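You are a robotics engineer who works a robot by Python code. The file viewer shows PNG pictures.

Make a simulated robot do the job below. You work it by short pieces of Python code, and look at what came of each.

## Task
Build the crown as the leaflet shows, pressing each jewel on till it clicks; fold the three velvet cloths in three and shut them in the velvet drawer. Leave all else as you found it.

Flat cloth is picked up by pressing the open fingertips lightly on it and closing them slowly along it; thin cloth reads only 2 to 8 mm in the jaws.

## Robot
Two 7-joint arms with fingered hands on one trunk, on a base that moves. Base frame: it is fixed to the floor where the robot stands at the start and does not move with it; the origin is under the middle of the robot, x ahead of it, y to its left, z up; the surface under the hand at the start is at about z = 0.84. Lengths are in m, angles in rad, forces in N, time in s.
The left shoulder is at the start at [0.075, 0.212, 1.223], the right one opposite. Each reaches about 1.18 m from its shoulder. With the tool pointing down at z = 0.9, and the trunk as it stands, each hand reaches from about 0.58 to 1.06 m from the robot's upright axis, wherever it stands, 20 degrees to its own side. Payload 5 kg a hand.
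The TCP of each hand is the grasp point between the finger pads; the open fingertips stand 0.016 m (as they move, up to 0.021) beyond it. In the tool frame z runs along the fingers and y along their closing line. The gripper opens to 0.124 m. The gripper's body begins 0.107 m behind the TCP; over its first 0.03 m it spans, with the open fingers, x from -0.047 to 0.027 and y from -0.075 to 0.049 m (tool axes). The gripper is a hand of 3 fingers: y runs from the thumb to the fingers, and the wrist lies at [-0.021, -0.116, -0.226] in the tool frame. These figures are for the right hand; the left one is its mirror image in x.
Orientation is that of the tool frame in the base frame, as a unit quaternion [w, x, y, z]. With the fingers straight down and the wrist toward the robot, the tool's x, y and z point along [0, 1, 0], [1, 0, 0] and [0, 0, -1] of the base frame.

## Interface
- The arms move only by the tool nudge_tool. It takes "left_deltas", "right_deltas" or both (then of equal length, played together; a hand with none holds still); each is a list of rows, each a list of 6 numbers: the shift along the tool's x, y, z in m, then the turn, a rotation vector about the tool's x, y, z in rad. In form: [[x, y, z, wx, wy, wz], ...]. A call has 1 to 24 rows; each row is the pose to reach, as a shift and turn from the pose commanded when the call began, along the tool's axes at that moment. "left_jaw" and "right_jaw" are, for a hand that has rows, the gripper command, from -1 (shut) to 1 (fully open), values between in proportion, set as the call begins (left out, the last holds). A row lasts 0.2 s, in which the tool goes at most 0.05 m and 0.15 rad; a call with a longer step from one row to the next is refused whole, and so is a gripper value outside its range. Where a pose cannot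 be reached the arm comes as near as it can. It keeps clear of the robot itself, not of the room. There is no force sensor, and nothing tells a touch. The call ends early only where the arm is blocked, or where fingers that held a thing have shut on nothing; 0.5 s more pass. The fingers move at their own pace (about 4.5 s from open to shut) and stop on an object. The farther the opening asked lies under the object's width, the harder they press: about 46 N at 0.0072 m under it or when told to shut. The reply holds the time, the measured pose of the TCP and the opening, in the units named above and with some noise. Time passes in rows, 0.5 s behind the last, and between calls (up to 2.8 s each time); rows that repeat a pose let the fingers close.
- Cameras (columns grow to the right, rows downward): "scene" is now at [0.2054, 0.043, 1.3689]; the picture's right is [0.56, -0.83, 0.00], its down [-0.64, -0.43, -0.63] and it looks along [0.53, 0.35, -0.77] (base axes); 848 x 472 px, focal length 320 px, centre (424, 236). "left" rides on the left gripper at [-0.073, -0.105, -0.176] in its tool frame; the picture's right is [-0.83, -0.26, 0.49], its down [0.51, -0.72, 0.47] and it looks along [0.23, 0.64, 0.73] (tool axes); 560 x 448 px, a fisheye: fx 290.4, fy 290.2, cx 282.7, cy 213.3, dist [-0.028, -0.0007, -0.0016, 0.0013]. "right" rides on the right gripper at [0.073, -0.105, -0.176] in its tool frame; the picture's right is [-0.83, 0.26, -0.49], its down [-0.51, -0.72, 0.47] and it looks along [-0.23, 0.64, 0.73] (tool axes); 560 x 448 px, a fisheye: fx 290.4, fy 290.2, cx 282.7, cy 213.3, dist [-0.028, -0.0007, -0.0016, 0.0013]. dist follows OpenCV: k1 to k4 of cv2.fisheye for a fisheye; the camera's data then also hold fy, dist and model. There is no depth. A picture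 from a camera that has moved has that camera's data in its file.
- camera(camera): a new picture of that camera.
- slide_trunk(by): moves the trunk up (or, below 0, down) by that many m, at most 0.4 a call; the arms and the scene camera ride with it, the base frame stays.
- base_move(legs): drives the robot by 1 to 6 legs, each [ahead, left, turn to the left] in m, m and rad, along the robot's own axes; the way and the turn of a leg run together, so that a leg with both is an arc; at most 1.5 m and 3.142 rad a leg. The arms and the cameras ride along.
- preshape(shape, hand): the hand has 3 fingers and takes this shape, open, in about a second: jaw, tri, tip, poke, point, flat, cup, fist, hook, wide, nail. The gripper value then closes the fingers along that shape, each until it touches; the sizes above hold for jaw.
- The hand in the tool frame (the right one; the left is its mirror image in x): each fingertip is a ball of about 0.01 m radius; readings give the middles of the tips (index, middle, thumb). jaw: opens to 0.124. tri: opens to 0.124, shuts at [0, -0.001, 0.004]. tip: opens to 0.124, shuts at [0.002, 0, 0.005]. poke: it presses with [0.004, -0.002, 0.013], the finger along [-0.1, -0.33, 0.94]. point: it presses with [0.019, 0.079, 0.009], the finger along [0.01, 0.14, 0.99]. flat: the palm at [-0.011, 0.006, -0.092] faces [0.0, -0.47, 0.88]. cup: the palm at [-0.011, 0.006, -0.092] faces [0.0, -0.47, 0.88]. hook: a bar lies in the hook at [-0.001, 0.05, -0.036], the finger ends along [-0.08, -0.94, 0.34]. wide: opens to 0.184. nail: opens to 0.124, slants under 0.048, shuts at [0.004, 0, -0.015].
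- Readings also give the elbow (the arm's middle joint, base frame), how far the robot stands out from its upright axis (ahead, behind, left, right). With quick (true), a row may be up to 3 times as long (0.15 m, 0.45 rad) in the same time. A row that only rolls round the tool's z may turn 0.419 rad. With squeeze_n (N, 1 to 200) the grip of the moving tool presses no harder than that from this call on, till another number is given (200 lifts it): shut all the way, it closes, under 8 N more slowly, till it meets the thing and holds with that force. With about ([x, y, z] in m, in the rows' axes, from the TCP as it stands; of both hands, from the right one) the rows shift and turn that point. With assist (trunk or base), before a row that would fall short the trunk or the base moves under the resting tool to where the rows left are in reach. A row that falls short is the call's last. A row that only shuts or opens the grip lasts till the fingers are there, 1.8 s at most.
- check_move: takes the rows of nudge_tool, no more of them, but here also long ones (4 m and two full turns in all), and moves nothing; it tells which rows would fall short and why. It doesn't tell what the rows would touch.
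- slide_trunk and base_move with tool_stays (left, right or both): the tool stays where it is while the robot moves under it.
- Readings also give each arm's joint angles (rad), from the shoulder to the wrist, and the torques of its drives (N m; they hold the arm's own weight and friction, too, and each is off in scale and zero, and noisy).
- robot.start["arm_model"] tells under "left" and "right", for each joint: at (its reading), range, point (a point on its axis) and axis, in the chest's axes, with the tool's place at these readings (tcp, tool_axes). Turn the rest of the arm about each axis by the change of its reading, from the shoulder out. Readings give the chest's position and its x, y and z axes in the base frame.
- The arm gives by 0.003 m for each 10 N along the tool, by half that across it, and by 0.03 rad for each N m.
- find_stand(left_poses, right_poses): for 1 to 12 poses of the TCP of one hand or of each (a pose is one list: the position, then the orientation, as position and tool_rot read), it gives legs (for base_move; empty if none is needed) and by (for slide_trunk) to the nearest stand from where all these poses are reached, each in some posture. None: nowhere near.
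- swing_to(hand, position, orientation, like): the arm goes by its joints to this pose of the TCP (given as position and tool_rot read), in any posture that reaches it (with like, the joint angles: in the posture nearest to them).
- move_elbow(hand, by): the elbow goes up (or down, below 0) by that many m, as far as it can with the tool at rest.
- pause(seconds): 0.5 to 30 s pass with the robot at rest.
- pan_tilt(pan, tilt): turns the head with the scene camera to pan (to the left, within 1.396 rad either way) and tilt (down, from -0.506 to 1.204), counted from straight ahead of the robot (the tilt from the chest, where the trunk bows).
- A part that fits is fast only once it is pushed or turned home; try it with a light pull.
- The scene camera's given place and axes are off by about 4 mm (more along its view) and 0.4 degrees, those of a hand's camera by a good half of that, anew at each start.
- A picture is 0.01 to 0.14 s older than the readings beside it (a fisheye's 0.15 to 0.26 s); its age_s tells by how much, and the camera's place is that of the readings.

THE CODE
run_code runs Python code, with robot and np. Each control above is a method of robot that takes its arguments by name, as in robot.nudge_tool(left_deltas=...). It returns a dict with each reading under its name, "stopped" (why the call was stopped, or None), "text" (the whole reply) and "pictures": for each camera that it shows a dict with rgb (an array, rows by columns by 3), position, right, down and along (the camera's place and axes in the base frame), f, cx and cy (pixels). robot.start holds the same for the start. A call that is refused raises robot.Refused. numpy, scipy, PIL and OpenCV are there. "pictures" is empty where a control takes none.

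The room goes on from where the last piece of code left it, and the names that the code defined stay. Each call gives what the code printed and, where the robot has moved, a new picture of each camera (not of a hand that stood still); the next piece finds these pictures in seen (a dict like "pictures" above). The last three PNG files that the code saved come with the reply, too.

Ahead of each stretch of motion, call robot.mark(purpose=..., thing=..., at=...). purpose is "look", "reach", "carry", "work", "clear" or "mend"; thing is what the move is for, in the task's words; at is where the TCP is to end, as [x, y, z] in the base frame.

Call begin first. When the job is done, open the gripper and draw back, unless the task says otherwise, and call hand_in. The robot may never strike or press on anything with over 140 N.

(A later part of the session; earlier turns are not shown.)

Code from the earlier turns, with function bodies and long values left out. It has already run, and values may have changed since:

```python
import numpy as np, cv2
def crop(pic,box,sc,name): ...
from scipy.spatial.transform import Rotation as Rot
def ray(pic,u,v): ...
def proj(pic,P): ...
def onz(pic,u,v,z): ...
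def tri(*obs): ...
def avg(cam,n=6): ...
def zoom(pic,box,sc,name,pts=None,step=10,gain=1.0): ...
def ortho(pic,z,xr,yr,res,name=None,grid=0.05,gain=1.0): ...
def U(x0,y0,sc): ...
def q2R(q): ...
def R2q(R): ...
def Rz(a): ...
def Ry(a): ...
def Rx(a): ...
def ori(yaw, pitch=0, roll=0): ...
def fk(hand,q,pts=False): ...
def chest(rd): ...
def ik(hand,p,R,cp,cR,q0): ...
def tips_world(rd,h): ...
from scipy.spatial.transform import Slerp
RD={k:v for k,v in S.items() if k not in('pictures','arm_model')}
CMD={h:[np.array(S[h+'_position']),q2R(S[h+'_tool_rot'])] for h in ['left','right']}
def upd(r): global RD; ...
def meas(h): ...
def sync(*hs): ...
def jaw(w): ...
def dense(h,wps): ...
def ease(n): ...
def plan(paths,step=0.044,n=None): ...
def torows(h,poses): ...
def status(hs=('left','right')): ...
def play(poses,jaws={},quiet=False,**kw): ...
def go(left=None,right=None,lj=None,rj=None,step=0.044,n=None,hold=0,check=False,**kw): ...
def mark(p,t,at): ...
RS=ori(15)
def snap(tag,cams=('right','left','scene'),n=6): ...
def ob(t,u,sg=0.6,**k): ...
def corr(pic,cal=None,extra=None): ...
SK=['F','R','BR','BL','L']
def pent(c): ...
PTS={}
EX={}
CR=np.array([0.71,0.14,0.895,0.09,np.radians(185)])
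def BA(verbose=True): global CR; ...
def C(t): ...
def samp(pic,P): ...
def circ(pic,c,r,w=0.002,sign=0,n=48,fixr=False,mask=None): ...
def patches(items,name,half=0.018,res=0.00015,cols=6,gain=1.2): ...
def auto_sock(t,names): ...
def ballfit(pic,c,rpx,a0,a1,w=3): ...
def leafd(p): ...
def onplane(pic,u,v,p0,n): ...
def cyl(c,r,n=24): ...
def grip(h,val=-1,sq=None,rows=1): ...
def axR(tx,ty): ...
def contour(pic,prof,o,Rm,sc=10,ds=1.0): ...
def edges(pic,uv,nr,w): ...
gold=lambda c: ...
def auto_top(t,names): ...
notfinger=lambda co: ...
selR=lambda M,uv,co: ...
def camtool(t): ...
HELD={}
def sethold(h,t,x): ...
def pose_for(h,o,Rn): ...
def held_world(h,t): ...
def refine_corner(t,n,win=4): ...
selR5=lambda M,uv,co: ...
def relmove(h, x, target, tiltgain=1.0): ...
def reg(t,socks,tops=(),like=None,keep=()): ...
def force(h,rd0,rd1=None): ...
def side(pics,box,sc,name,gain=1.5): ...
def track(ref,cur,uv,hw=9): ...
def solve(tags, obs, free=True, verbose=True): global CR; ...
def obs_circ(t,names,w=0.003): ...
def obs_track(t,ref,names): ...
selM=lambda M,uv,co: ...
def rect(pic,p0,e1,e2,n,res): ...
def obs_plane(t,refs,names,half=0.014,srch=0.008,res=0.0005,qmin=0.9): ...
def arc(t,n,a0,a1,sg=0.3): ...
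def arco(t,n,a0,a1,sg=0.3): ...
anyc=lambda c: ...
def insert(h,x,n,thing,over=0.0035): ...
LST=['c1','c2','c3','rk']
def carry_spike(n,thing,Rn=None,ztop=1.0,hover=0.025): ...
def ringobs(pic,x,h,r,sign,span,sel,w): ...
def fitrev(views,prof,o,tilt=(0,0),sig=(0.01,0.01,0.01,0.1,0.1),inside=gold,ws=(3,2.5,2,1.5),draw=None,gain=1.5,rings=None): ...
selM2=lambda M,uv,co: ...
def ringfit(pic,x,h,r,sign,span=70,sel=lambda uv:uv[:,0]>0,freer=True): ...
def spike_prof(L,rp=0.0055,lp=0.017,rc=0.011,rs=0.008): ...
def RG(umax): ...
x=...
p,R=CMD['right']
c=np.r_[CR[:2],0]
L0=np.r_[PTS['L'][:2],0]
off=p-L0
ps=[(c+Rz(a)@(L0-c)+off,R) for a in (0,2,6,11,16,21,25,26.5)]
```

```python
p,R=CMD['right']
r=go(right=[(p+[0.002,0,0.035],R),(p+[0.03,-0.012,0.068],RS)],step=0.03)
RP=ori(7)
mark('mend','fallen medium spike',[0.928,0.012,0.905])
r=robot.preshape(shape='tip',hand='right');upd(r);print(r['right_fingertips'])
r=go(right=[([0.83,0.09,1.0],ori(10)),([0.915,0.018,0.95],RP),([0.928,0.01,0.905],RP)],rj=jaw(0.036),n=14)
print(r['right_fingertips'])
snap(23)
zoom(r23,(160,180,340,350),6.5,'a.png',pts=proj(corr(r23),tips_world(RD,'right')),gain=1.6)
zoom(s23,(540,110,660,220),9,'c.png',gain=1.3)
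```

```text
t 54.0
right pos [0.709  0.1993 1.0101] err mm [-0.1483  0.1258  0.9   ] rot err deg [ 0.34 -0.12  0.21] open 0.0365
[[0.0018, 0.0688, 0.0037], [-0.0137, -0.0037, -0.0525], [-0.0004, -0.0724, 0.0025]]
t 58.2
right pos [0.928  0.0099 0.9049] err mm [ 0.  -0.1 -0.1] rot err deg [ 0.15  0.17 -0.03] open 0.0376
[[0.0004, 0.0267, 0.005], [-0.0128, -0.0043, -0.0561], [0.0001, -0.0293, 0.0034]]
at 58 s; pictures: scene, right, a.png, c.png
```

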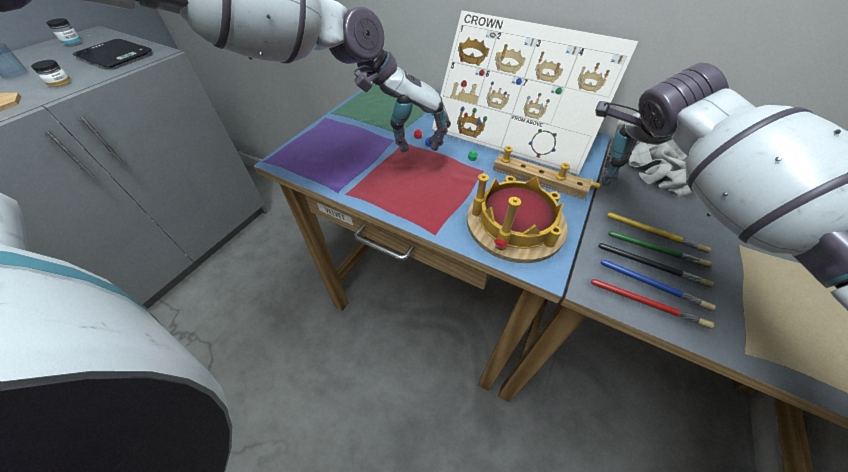

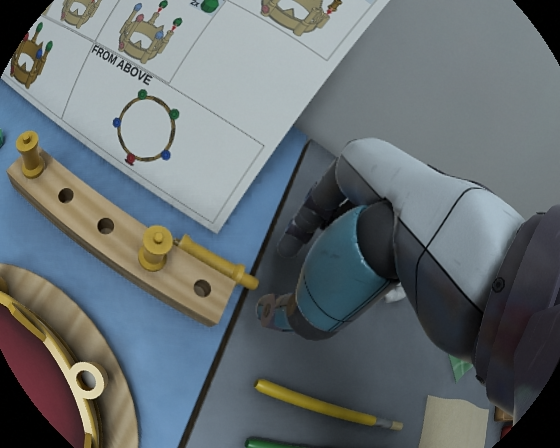

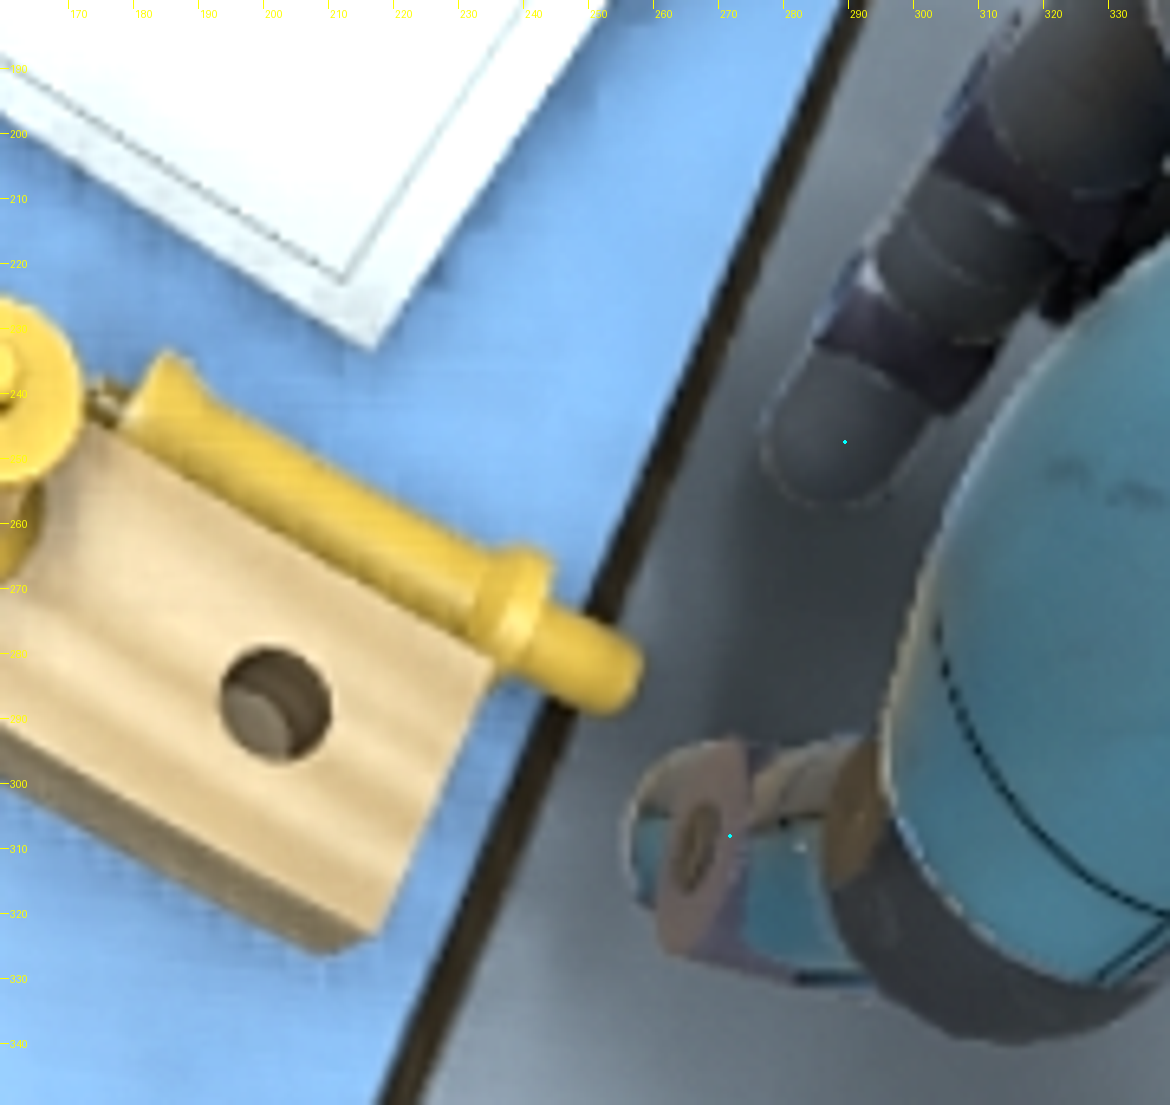

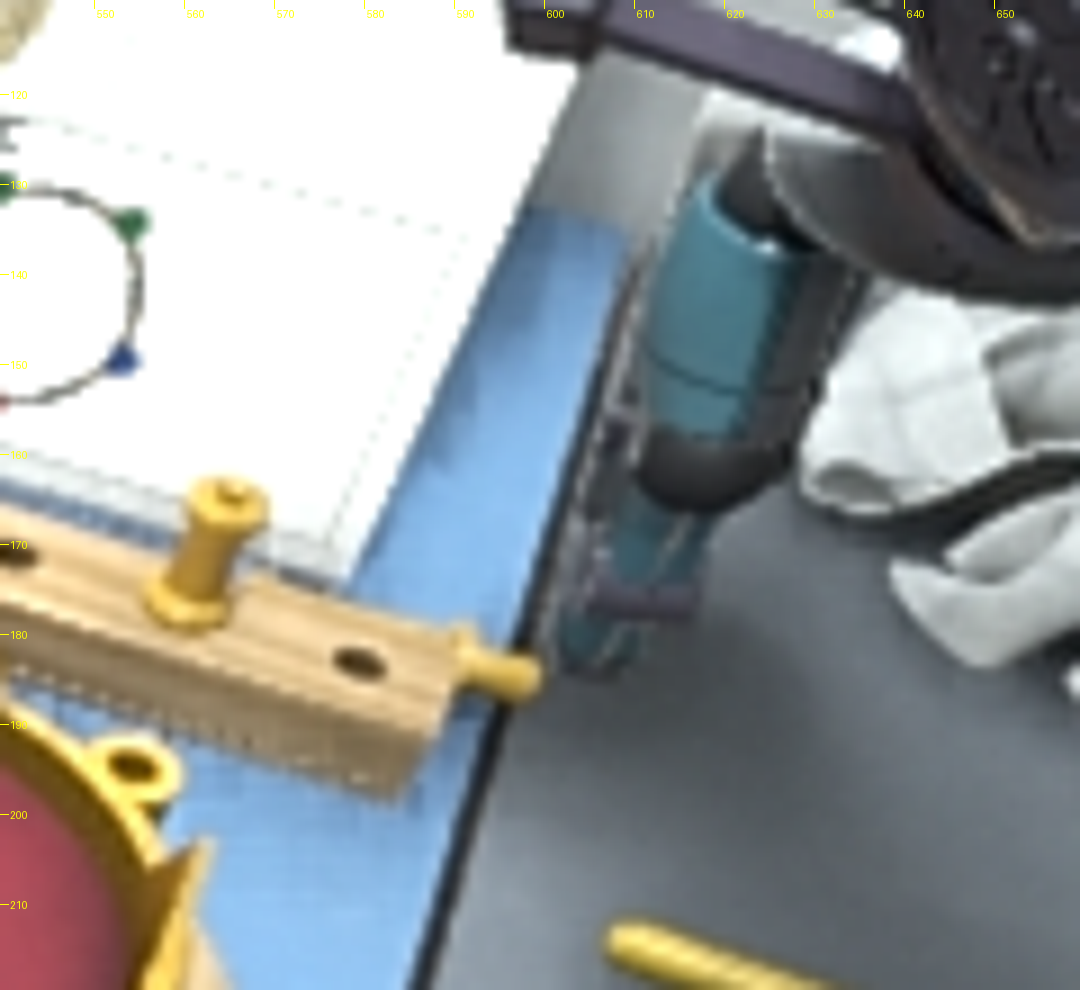

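```python
EX['r23']=np.zeros(6)
solve(['r23'],obs_circ('r23',['h2','h3','h5','t4','t1']),free=False)
ortho(C('r23'),0.8535,(0.87,0.98),(-0.03,0.11),0.00011,'a.png',grid=0.01,gain=1.3)
print(onz(C('r23'),*U(160,180,6.5)(497,658),0.866),onz(C('r23'),*U(160,180,6.5)(376,934),0.866),camtool('r23')[0]-meas('right')[0])
```

```text
crown moved [0. 0. 0.] ex {'r23': [-0.1, -0.7, -0.9, -0.9, 3.0, -1.0]}
res [('r23', 'h3', [-0.1, 0.7]), ('r23', 'h5', [-0.5, 0.1]), ('r23', 't4', [0.2, -0.5])]
[0.9174 0.0318 0.866 ] [0.8771 0.0282 0.866 ] [-0.0007 -0.001  -0.0012]
at 58 s; pictures: a.png
```

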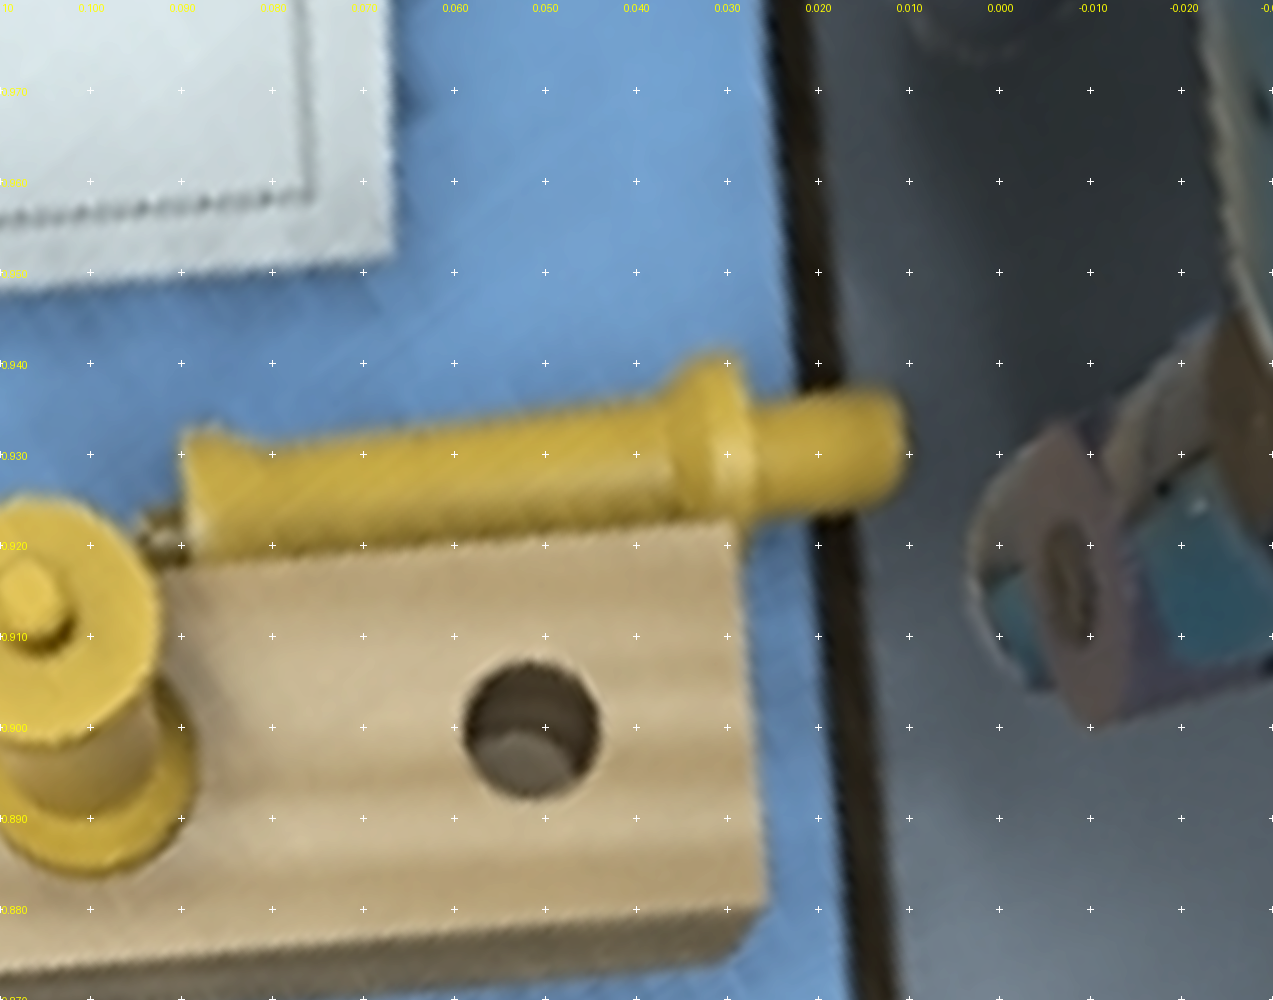

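```python
cp,cR=chest(RD)
def side_ori(az,dep):
    # fingers point along azimuth az, dep degrees below level; tool x up
    z=Rz(az)@np.array([np.cos(np.radians(dep)),0,-np.sin(np.radians(dep))]); y=Rz(az)@np.array([0,-1.,0]); return np.array([np.cross(y,z),y,z]).T
for az in (45,60,75,90):
    for dep in (0,30,45):
        q,e,er=ik('right',[0.695,0.05,0.935],side_ori(az,dep),cp,cR,RD['right_joint angles']); P=(cR@fk('right',q,True)[2].T).T+cp
        print(az,dep,q.round(2),round(e,4),round(er,3),'elbow',P[3].round(2),'w5',P[5].round(2),'w6',P[6].round(2))
print(RD['right_joint angles'])
```

```text
45 0 [ 0.32 -0.35 -0.21  2.1  -0.04 -0.41  1.23] 0.0 0.0 elbow [ 0.03 -0.04  0.78] w5 [ 0.45 -0.03  0.91] w6 [ 0.51 -0.02  0.91]
45 30 [ 0.89  0.34 -0.8   2.21 -0.3  -1.4   2.05] 0.0 0.0 elbow [ 0.28 -0.35  0.81] w5 [ 0.47 -0.01  1.03] w6 [ 0.52 -0.01  1.01]
45 45 [ 1.13  0.37 -0.93  2.18 -0.08 -1.71  2.02] 0.0 0.0 elbow [ 0.36 -0.36  0.87] w5 [0.49 0.01 1.08] w6 [0.54 0.01 1.05]
60 0 [ 0.43 -0.09 -0.23  2.09  0.37 -0.52  1.14] 0.0 0.0 elbow [ 0.08 -0.16  0.75] w5 [ 0.48 -0.09  0.91] w6 [ 0.53 -0.07  0.91]
60 30 [ 0.81  0.35 -0.62  2.2   0.   -1.17  1.75] 0.0 0.0 elbow [ 0.24 -0.36  0.8 ] w5 [ 0.49 -0.07  1.03] w6 [ 0.54 -0.05  1.01]
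60 45 [ 1.11  0.47 -0.86  2.19  0.13 -1.46  1.84] 0.0 0.0 elbow [ 0.35 -0.4   0.88] w5 [ 0.51 -0.04  1.08] w6 [ 0.55 -0.03  1.05]
75 0 [ 0.58  0.25 -0.36  2.02  0.73 -0.47  1.18] 0.0 0.0 elbow [ 0.15 -0.32  0.76] w5 [ 0.52 -0.14  0.91] w6 [ 0.57 -0.1   0.91]
75 30 [ 0.88  0.48 -0.61  2.15  0.37 -0.98  1.55] 0.0 0.0 elbow [ 0.26 -0.41  0.83] w5 [ 0.53 -0.12  1.03] w6 [ 0.57 -0.09  1.01]
75 45 [ 1.14  0.57 -0.84  2.16  0.39 -1.23  1.65] 0.0 0.0 elbow [ 0.35 -0.45  0.9 ] w5 [ 0.54 -0.09  1.08] w6 [ 0.58 -0.07  1.05]
90 0 [ 1.01  0.71 -0.9   1.91  1.23 -0.09  1.18] 0.0 0.0 elbow [ 0.28 -0.5   0.9 ] w5 [ 0.58 -0.18  0.91] w6 [ 0.61 -0.13  0.91]
90 30 [ 1.06  0.66 -0.76  2.04  0.78 -0.75  1.36] 0.0 0.0 elbow [ 0.31 -0.48  0.9 ] w5 [ 0.58 -0.16  1.03] w6 [ 0.61 -0.12  1.01]
90 45 [ 1.24  0.67 -0.9   2.07  0.71 -0.99  1.41] 0.0 0.0 elbow [ 0.36 -0.49  0.95] w5 [ 0.58 -0.12  1.08] w6 [ 0.61 -0.09  1.05]
[1.742, 0.36, -1.237, 1.328, 0.763, -1.237, 0.824]
at 58 s; pictures: none, as the robot has not moved
```

```python
g=np.array([0.932,0.019,0.860])
mark('mend','fallen medium spike',g)
r=go(right=[[0.9315,0.018,0.885],g],step=0.015)
r=grip('right',-1,20)
snap(24,('right','scene'))
zoom(r24,(180,190,340,340),7,'a.png',pts=proj(corr(r24),tips_world(RD,'right')),gain=1.6)
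zoom(s24,(550,130,650,220),10,'c.png',gain=1.3)
```

```text
t 59.5
right pos [0.9317 0.0194 0.8613] err mm [-0.3  0.4  1.3] rot err deg [ 0.32  0.02 -0.03] open 0.038
t 62.0
right pos [0.9322 0.0186 0.8613] err mm [ 0.2 -0.4  1.3] rot err deg [ 0.33 -0.14 -0.11] open 0.0106
[[0.003, 0.0137, 0.0045], [-0.0127, -0.0055, -0.0647], [-0.0003, -0.0122, 0.0009]]
at 62 s; pictures: scene, right, a.png, c.png
```

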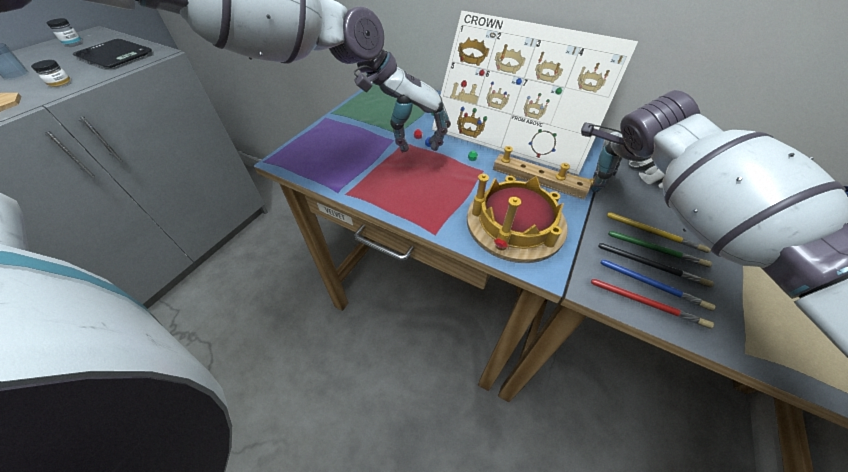

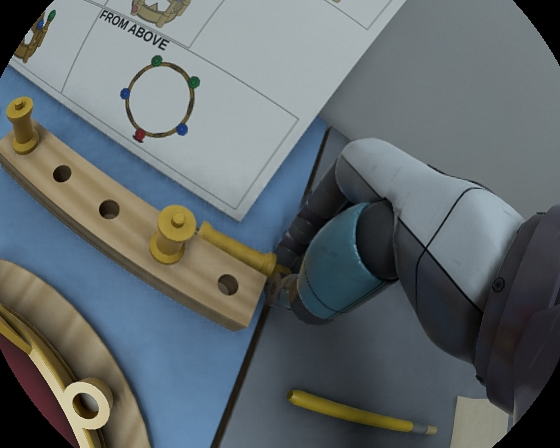

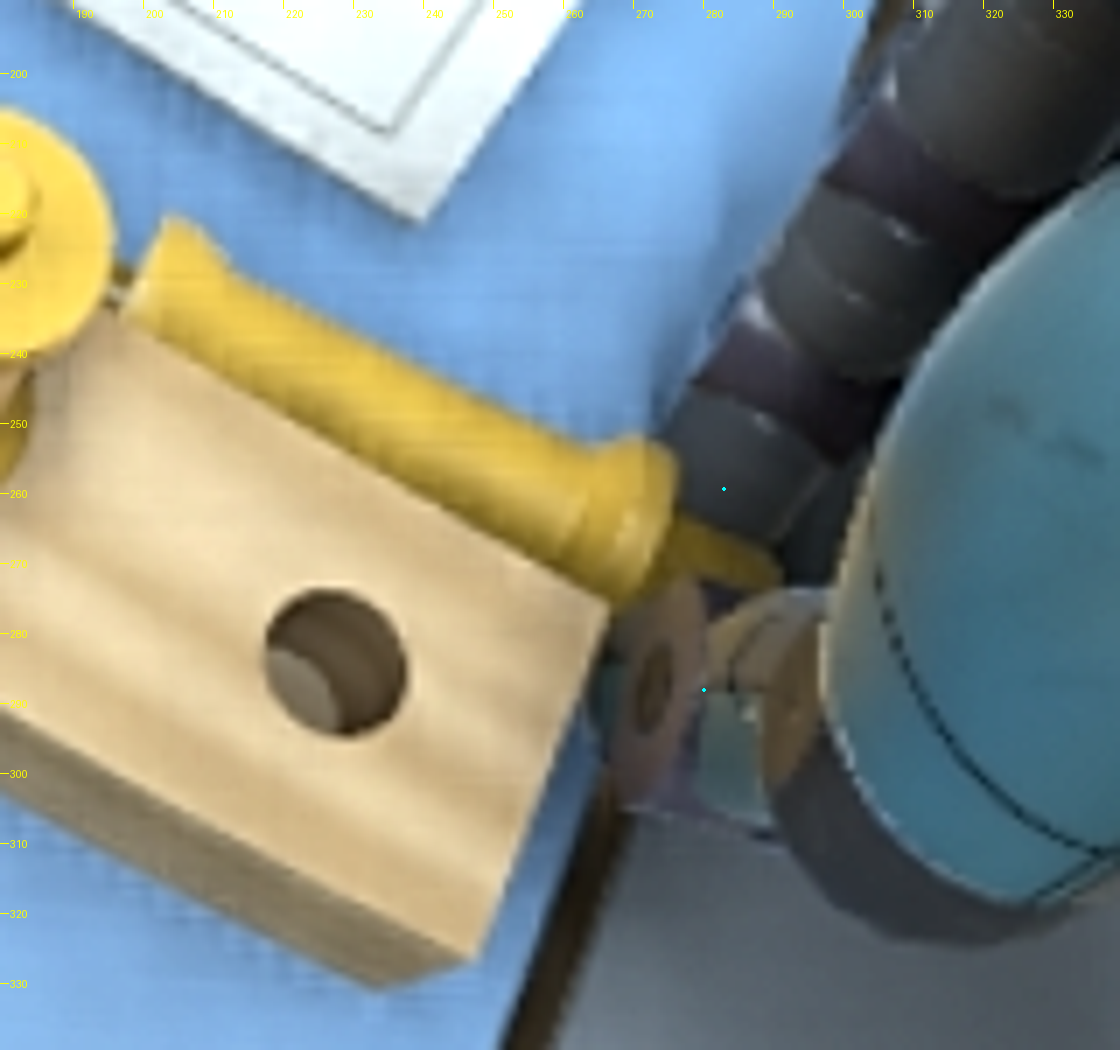

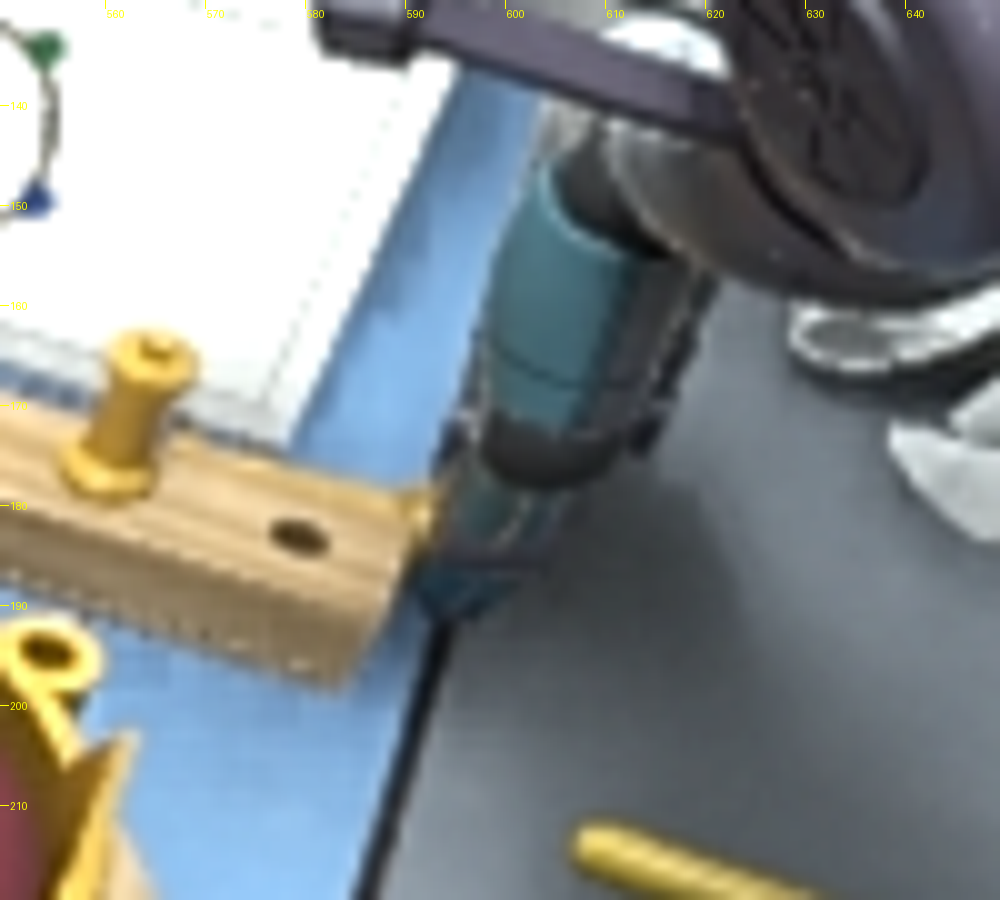

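```python
p,R=CMD['right']
e=np.array([0.946,-0.075,0.862]); mark('mend','fallen medium spike',e)
r=go(right=[p+[0.001,-0.003,0.007],[0.938,-0.02,0.870],[0.945,-0.068,0.868],e],step=0.018)
snap(25,('right',))
zoom(r25,(160,170,340,340),6,'a.png',pts=proj(corr(r25),tips_world(RD,'right')),gain=1.6);print(RD['right_fingertips'])
```

```text
t 64.0
right pos [ 0.9457 -0.0746  0.8619] err mm [-0.3  0.4 -0.1] rot err deg [ 0.32  0.02 -0.03] open 0.0095
[[0.004, 0.0143, 0.0056], [-0.0132, -0.003, -0.0708], [-0.0003, -0.0122, 0.0009]]
at 64 s; pictures: scene, right, a.png
```

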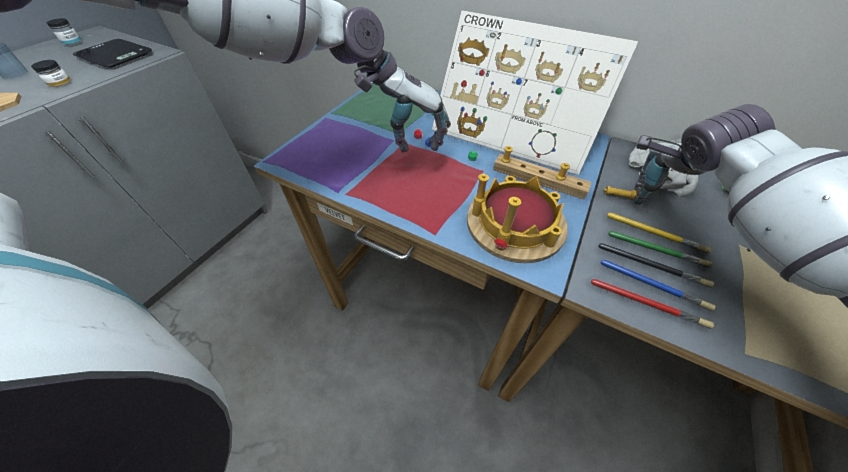

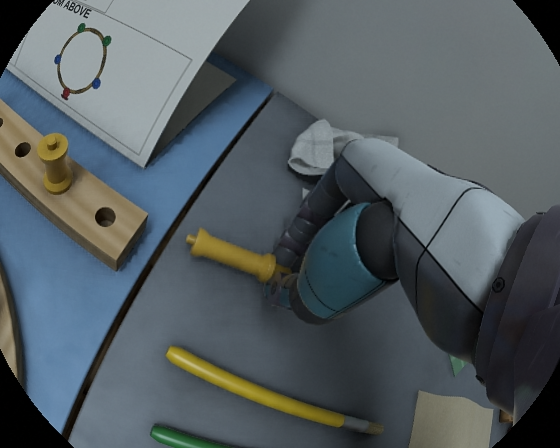

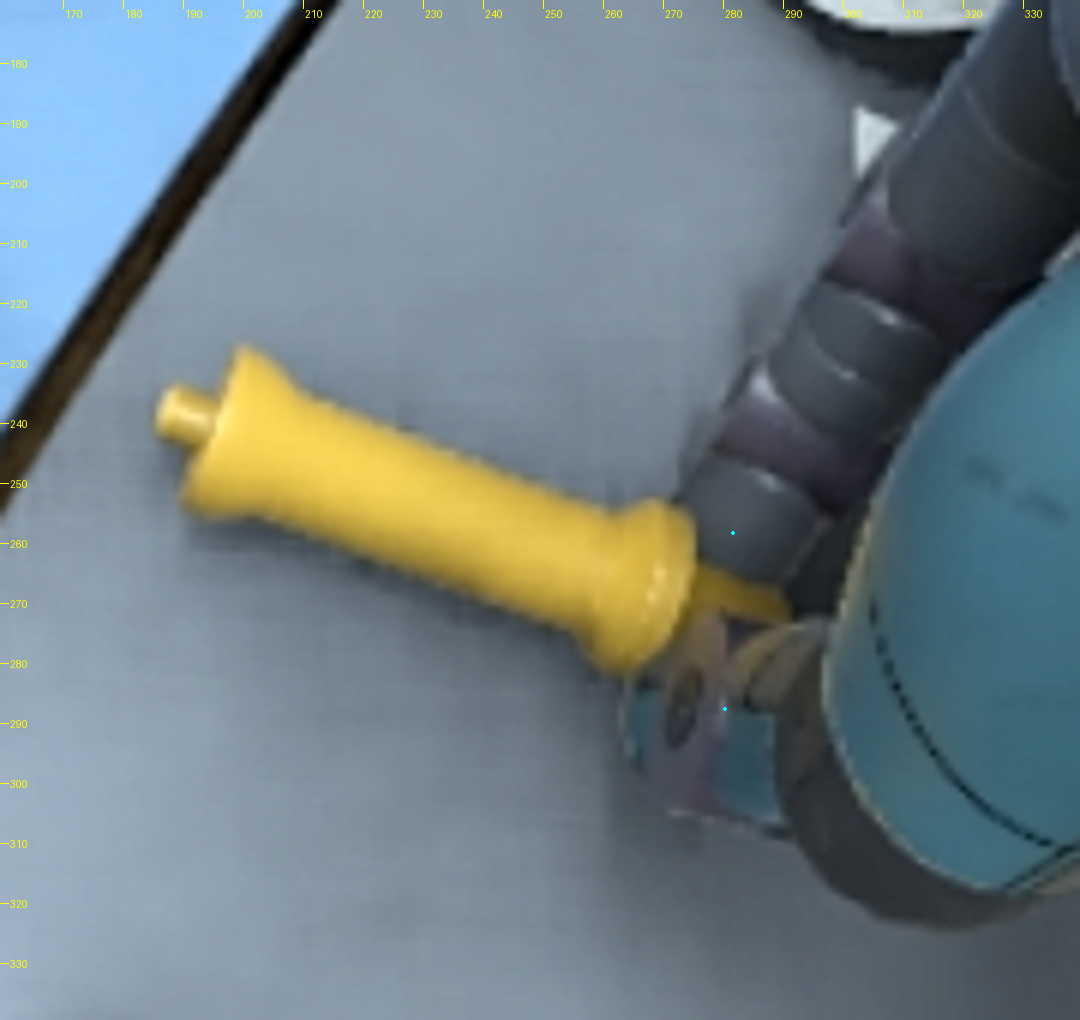

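```python
pic=corr(r25); zc=0.854
A=onz(pic,194.8,240.3,zc);B=onz(pic,269,267.5,zc); ax=(A-B)/np.linalg.norm(A-B); yaw=np.degrees(np.arctan2(-ax[0],ax[1])); print(A,B,np.linalg.norm(A-B),yaw)
RL=ori(yaw,0,-25); print(RL[:,2])
gp=B+ax*0.038; gp[2]=0.8562
g=gp-RL@np.array([0.0015,0.0005,0.004]); print(g)
mark('mend','fallen medium spike',g)
p,R=CMD['right']
poses=plan({'right':[(p+[0,0.002,0.003],R),((p+g)/2+[0,0,0.004],ori(yaw,0,-12)),(g+[0,0,0.001],RL)]},step=0.025)
poses['right']=[(p,R)]+poses['right']
r=play(poses,{'right':jaw(0.036)})
snap(26,('right',))
zoom(r26,(180,190,340,340),6.5,'a.png',pts=proj(corr(r26),np.r_[tips_world(RD,'right'),[A,B]]),gain=1.6);print(RD['right_fingertips'])
```

```text
[ 0.9294 -0.0055  0.854 ] [ 0.9471 -0.0636  0.854 ] 0.06065327240446353 16.93667132393415
[ 0.1231 -0.4043 -0.9063]
[ 0.9354 -0.027   0.8605]
t 67.5
right pos [ 0.9352 -0.0273  0.8611] err mm [-0.2094 -0.2644 -0.3592] rot err deg [ 0.08 -0.09 -0.09] open 0.0353
[[0.0005, 0.0275, 0.0053], [-0.0137, -0.0051, -0.0574], [-0.0003, -0.0293, 0.0048]]
at 67 s; pictures: scene, right, a.png
```

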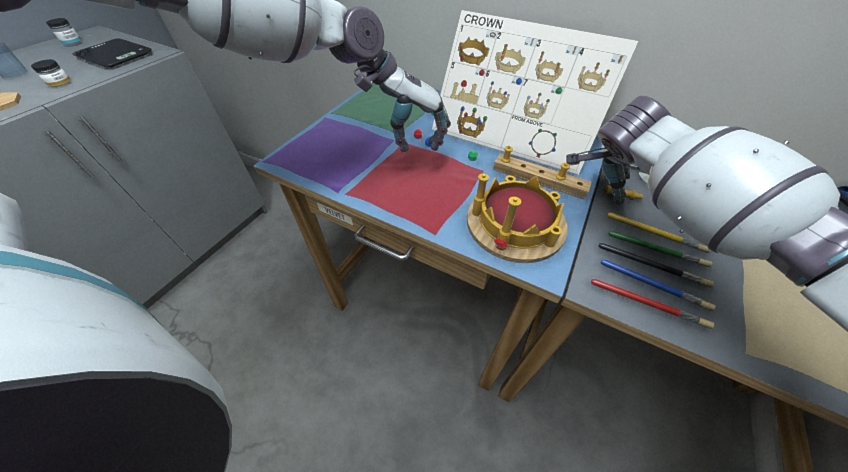

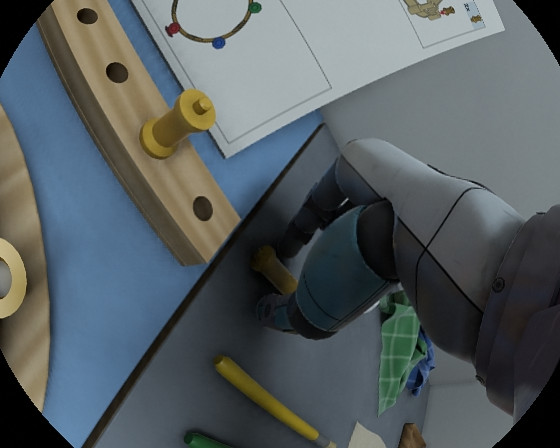

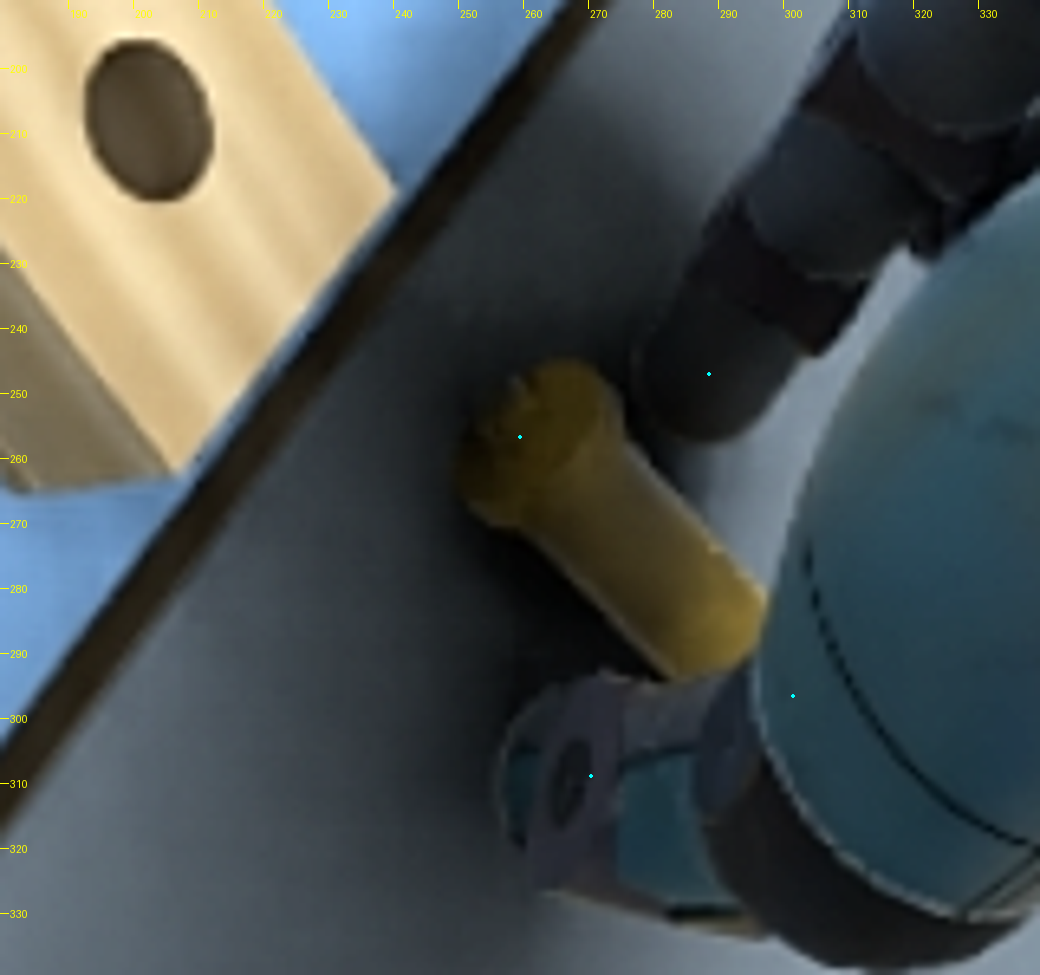

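```python
p,R=CMD['right']
r=play({'right':[(p-[0,0,0.0015],R)]*5},{'right':-1},squeeze_n=20);print(RD['right_fingertips'])
snap(27,('right','scene'))
zoom(r27,(180,190,340,340),6.5,'a.png',pts=proj(corr(r27),np.r_[tips_world(RD,'right'),[A,B]]),gain=2);zoom(s27,(570,140,670,220),10,'c.png',gain=1.3)
```

```text
t 69.0
right pos [ 0.9356 -0.0263  0.8622] err mm [0.1906 0.7356 2.2408] rot err deg [ 0.13 -0.4  -0.02] open 0.0065
[[0.0019, 0.0145, 0.0063], [-0.0132, -0.0048, -0.0585], [0.0, -0.0144, 0.0044]]
at 69 s; pictures: scene, right, a.png, c.png
```

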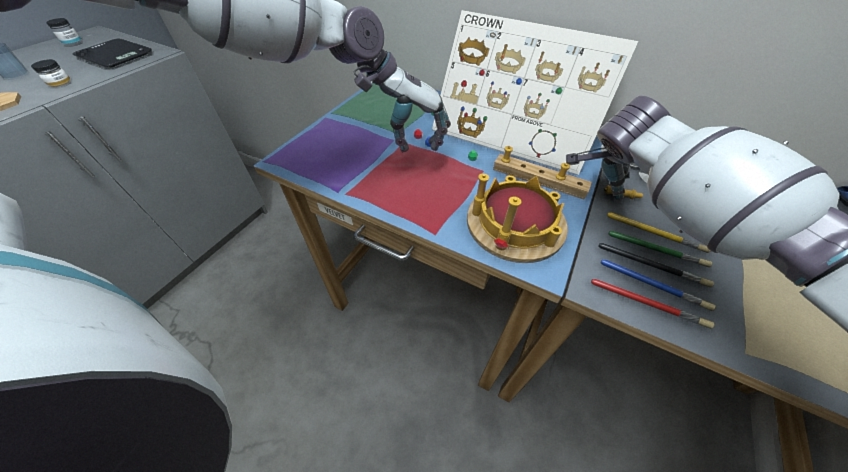

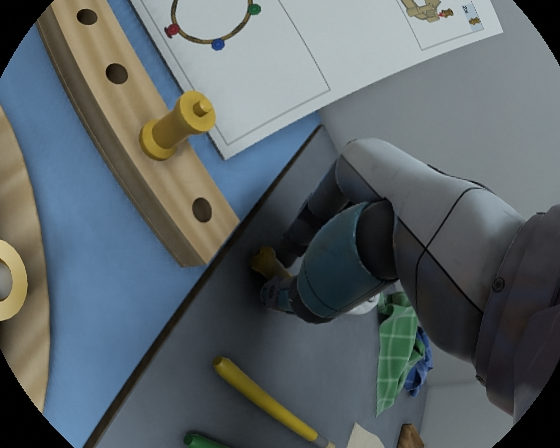

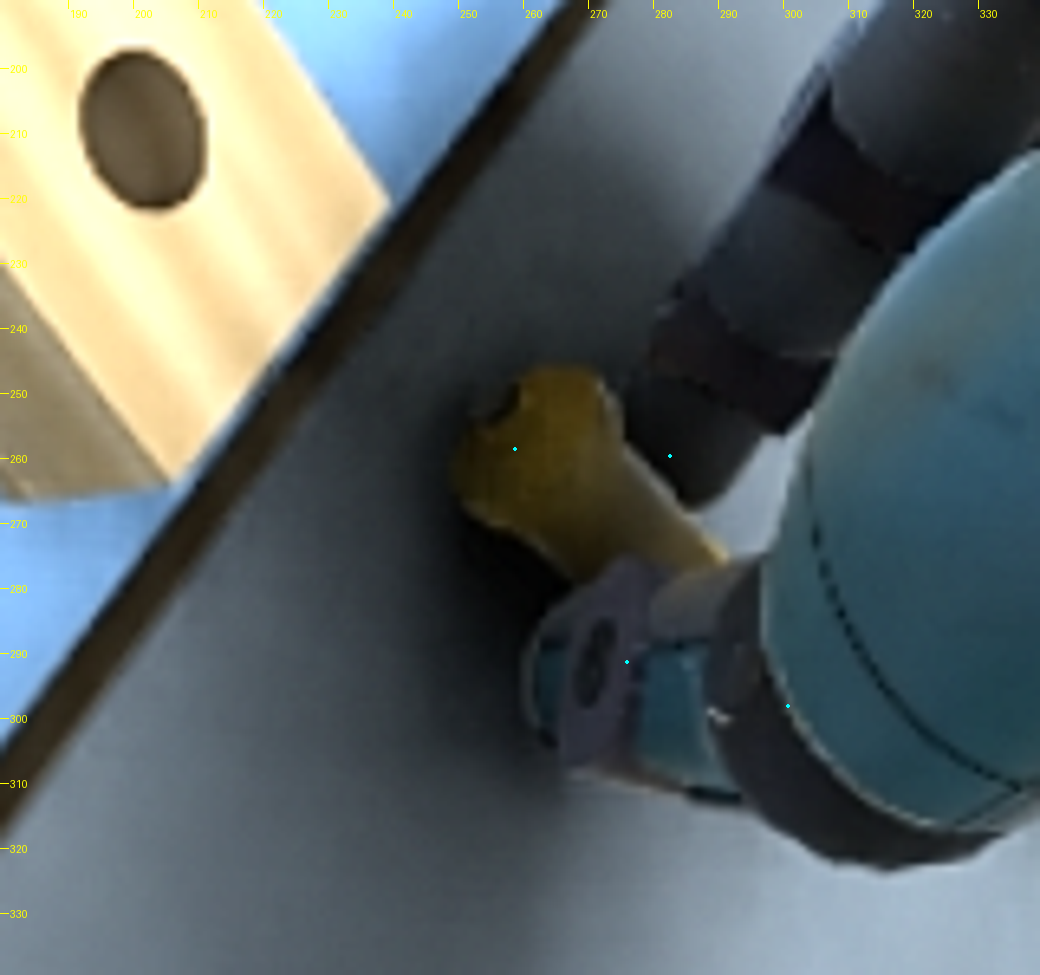

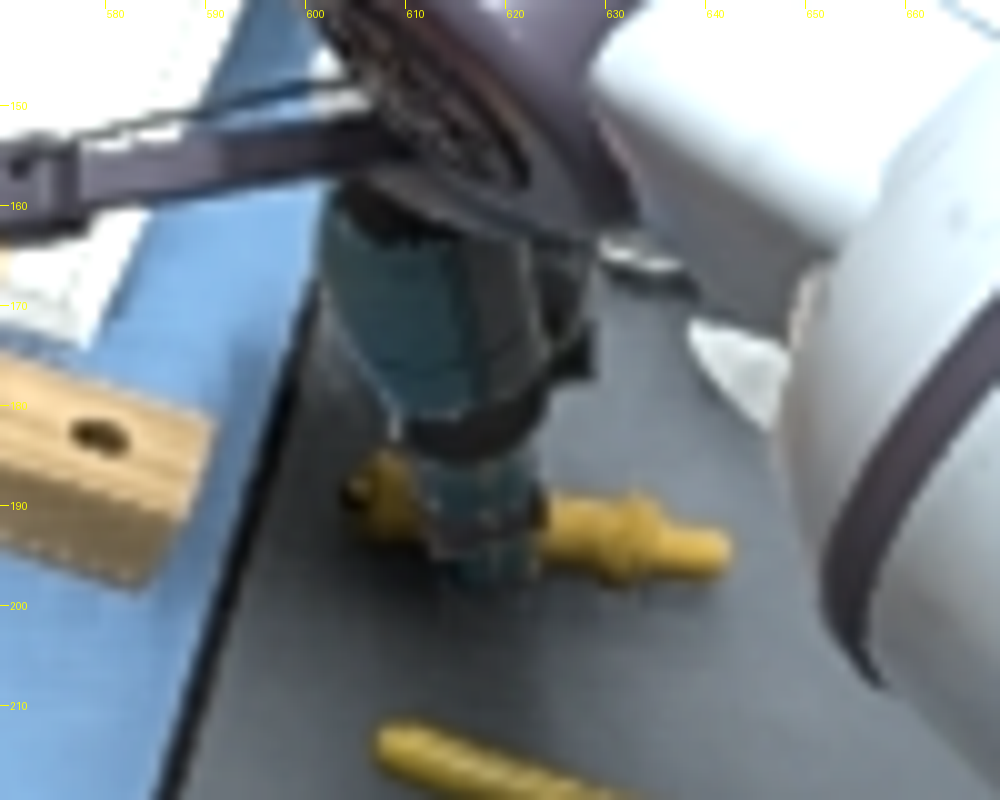

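```python
snap(27,('left',))
EX['l27']=EX['l20'].copy();EX['s27']=EX['s0'].copy();EX['r27']=np.zeros(6)
CR[4]=np.radians(184.5);CR[:2]=[0.714,0.1345];PTS.update(pent(CR))
solve(['l27','s27'],obs_circ('l27',['BL','BR','R'],w=0.004)+obs_track('l27','l1',LST)+obs_circ('s27',['BL','BR','R'],w=0.004)+obs_track('s27','s0',['c1','c2','c3','rk']))
print(CR,np.degrees(CR[4]),PTS['R'])
p,R=meas('right'); HELD['right']=(R.T@(B-ax*0.0015-p),R.T@ax); print(HELD)
P1=pose_for('right',PTS['R']+[0,0,0.03],side_ori(76,25)); print(P1)
pc,Rc=CMD['right']; SL=Slerp([0,1],Rot.from_matrix([Rc,P1[1]]))
W=[(pc+[0,0,0.03],Rc),([0.90,-0.03,0.96],SL(0.2).as_matrix()),([0.78,0.0,1.005],SL(0.75).as_matrix()),(P1[0]+[0.008,-0.008,0.025],P1[1]),P1]
r=go(right=W,check=True)
zoom(l27,(310,0,510,170),6,'b.png',pts=proj(C('l27'),[PTS[n] for n in SK]),gain=1.3)
```

```text
skip s27 c1 0.6476014
skip s27 c3 0.4403045
skip s27 rk 0.8104376
crown moved [ 0.39 -0.33 -2.23] ex {'l27': [0.6, -1.8, -0.9, 1.3, 2.6, 4.8], 's27': [0.2, 0.1, -0.1, -0.3, -0.5, 0.4]}
res []
[0.7144 0.1342 0.8975 0.0864 3.1812] 182.2690055394106 [0.691  0.051  0.8975]
{'right': (array([-0.0332,  0.0001,  0.0245]), array([ 0.9063, -0.0004, -0.4225]))}
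(array([0.6889, 0.0431, 0.968 ]), array([[ 0.1025,  0.9703,  0.2191],
       [ 0.4099, -0.2419,  0.8795],
       [ 0.9063, -0.0004, -0.4225]]))
16 rows: every row is in reach
right fingertips at the last pose, as now bent (base frame): [[0.705, 0.045, 0.967], [0.67, -0.012, 0.981], [0.675, 0.05, 0.966]]
at 69 s; pictures: scene, b.png
```

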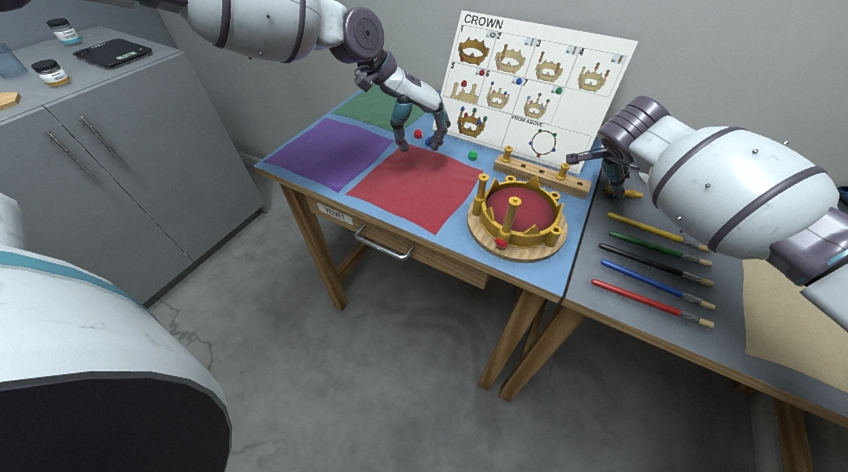

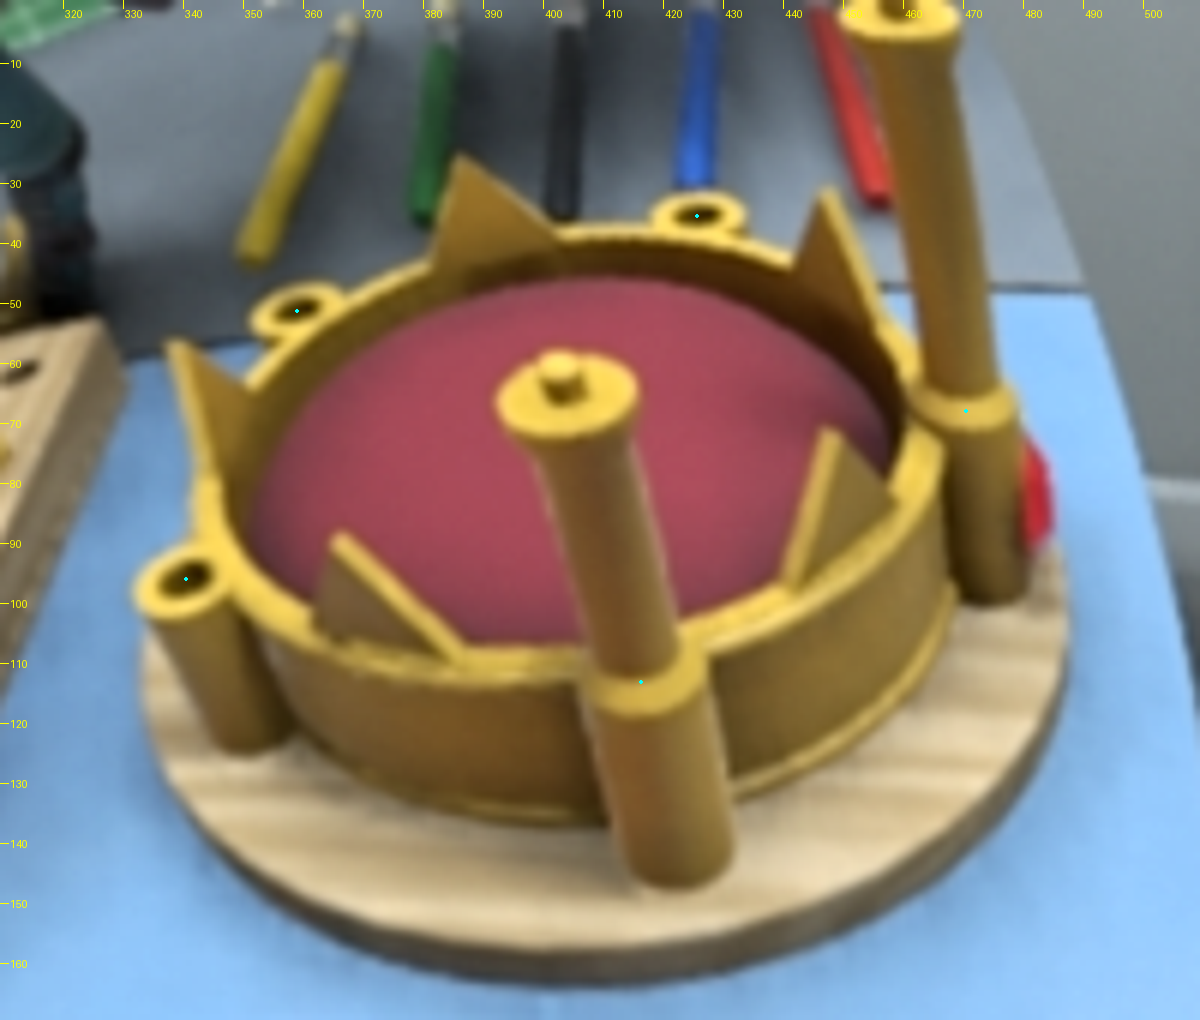

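```python
mark('carry','medium spike',P1[0])
poses=plan({'right':W},step=0.04); poses['right']=[(pc+[0,0,0.006],Rc)]+poses['right']
r=play(poses);print(RD['right_fingertips'])
snap(28)
zoom(r28,(200,190,350,350),6.5,'a.png',pts=proj(corr(r28),[PTS[n] for n in SK]),gain=1.6)
zoom(l28,(385,0,465,60),13,'b.png',gain=1.3);zoom(s28,(520,170,610,250),11,'c.png',gain=1.3)
```

```text
t 73.0
right pos [0.6886 0.0428 0.9675] err mm [-0.3442 -0.2912 -0.46  ] rot err deg [ 0.27  0.35 -0.08] open 0.0072
[[0.0019, 0.0145, 0.0063], [-0.0124, -0.0026, -0.0711], [0.0005, -0.0153, 0.0041]]
at 73 s; pictures: scene, right, a.png, b.png, c.png
```

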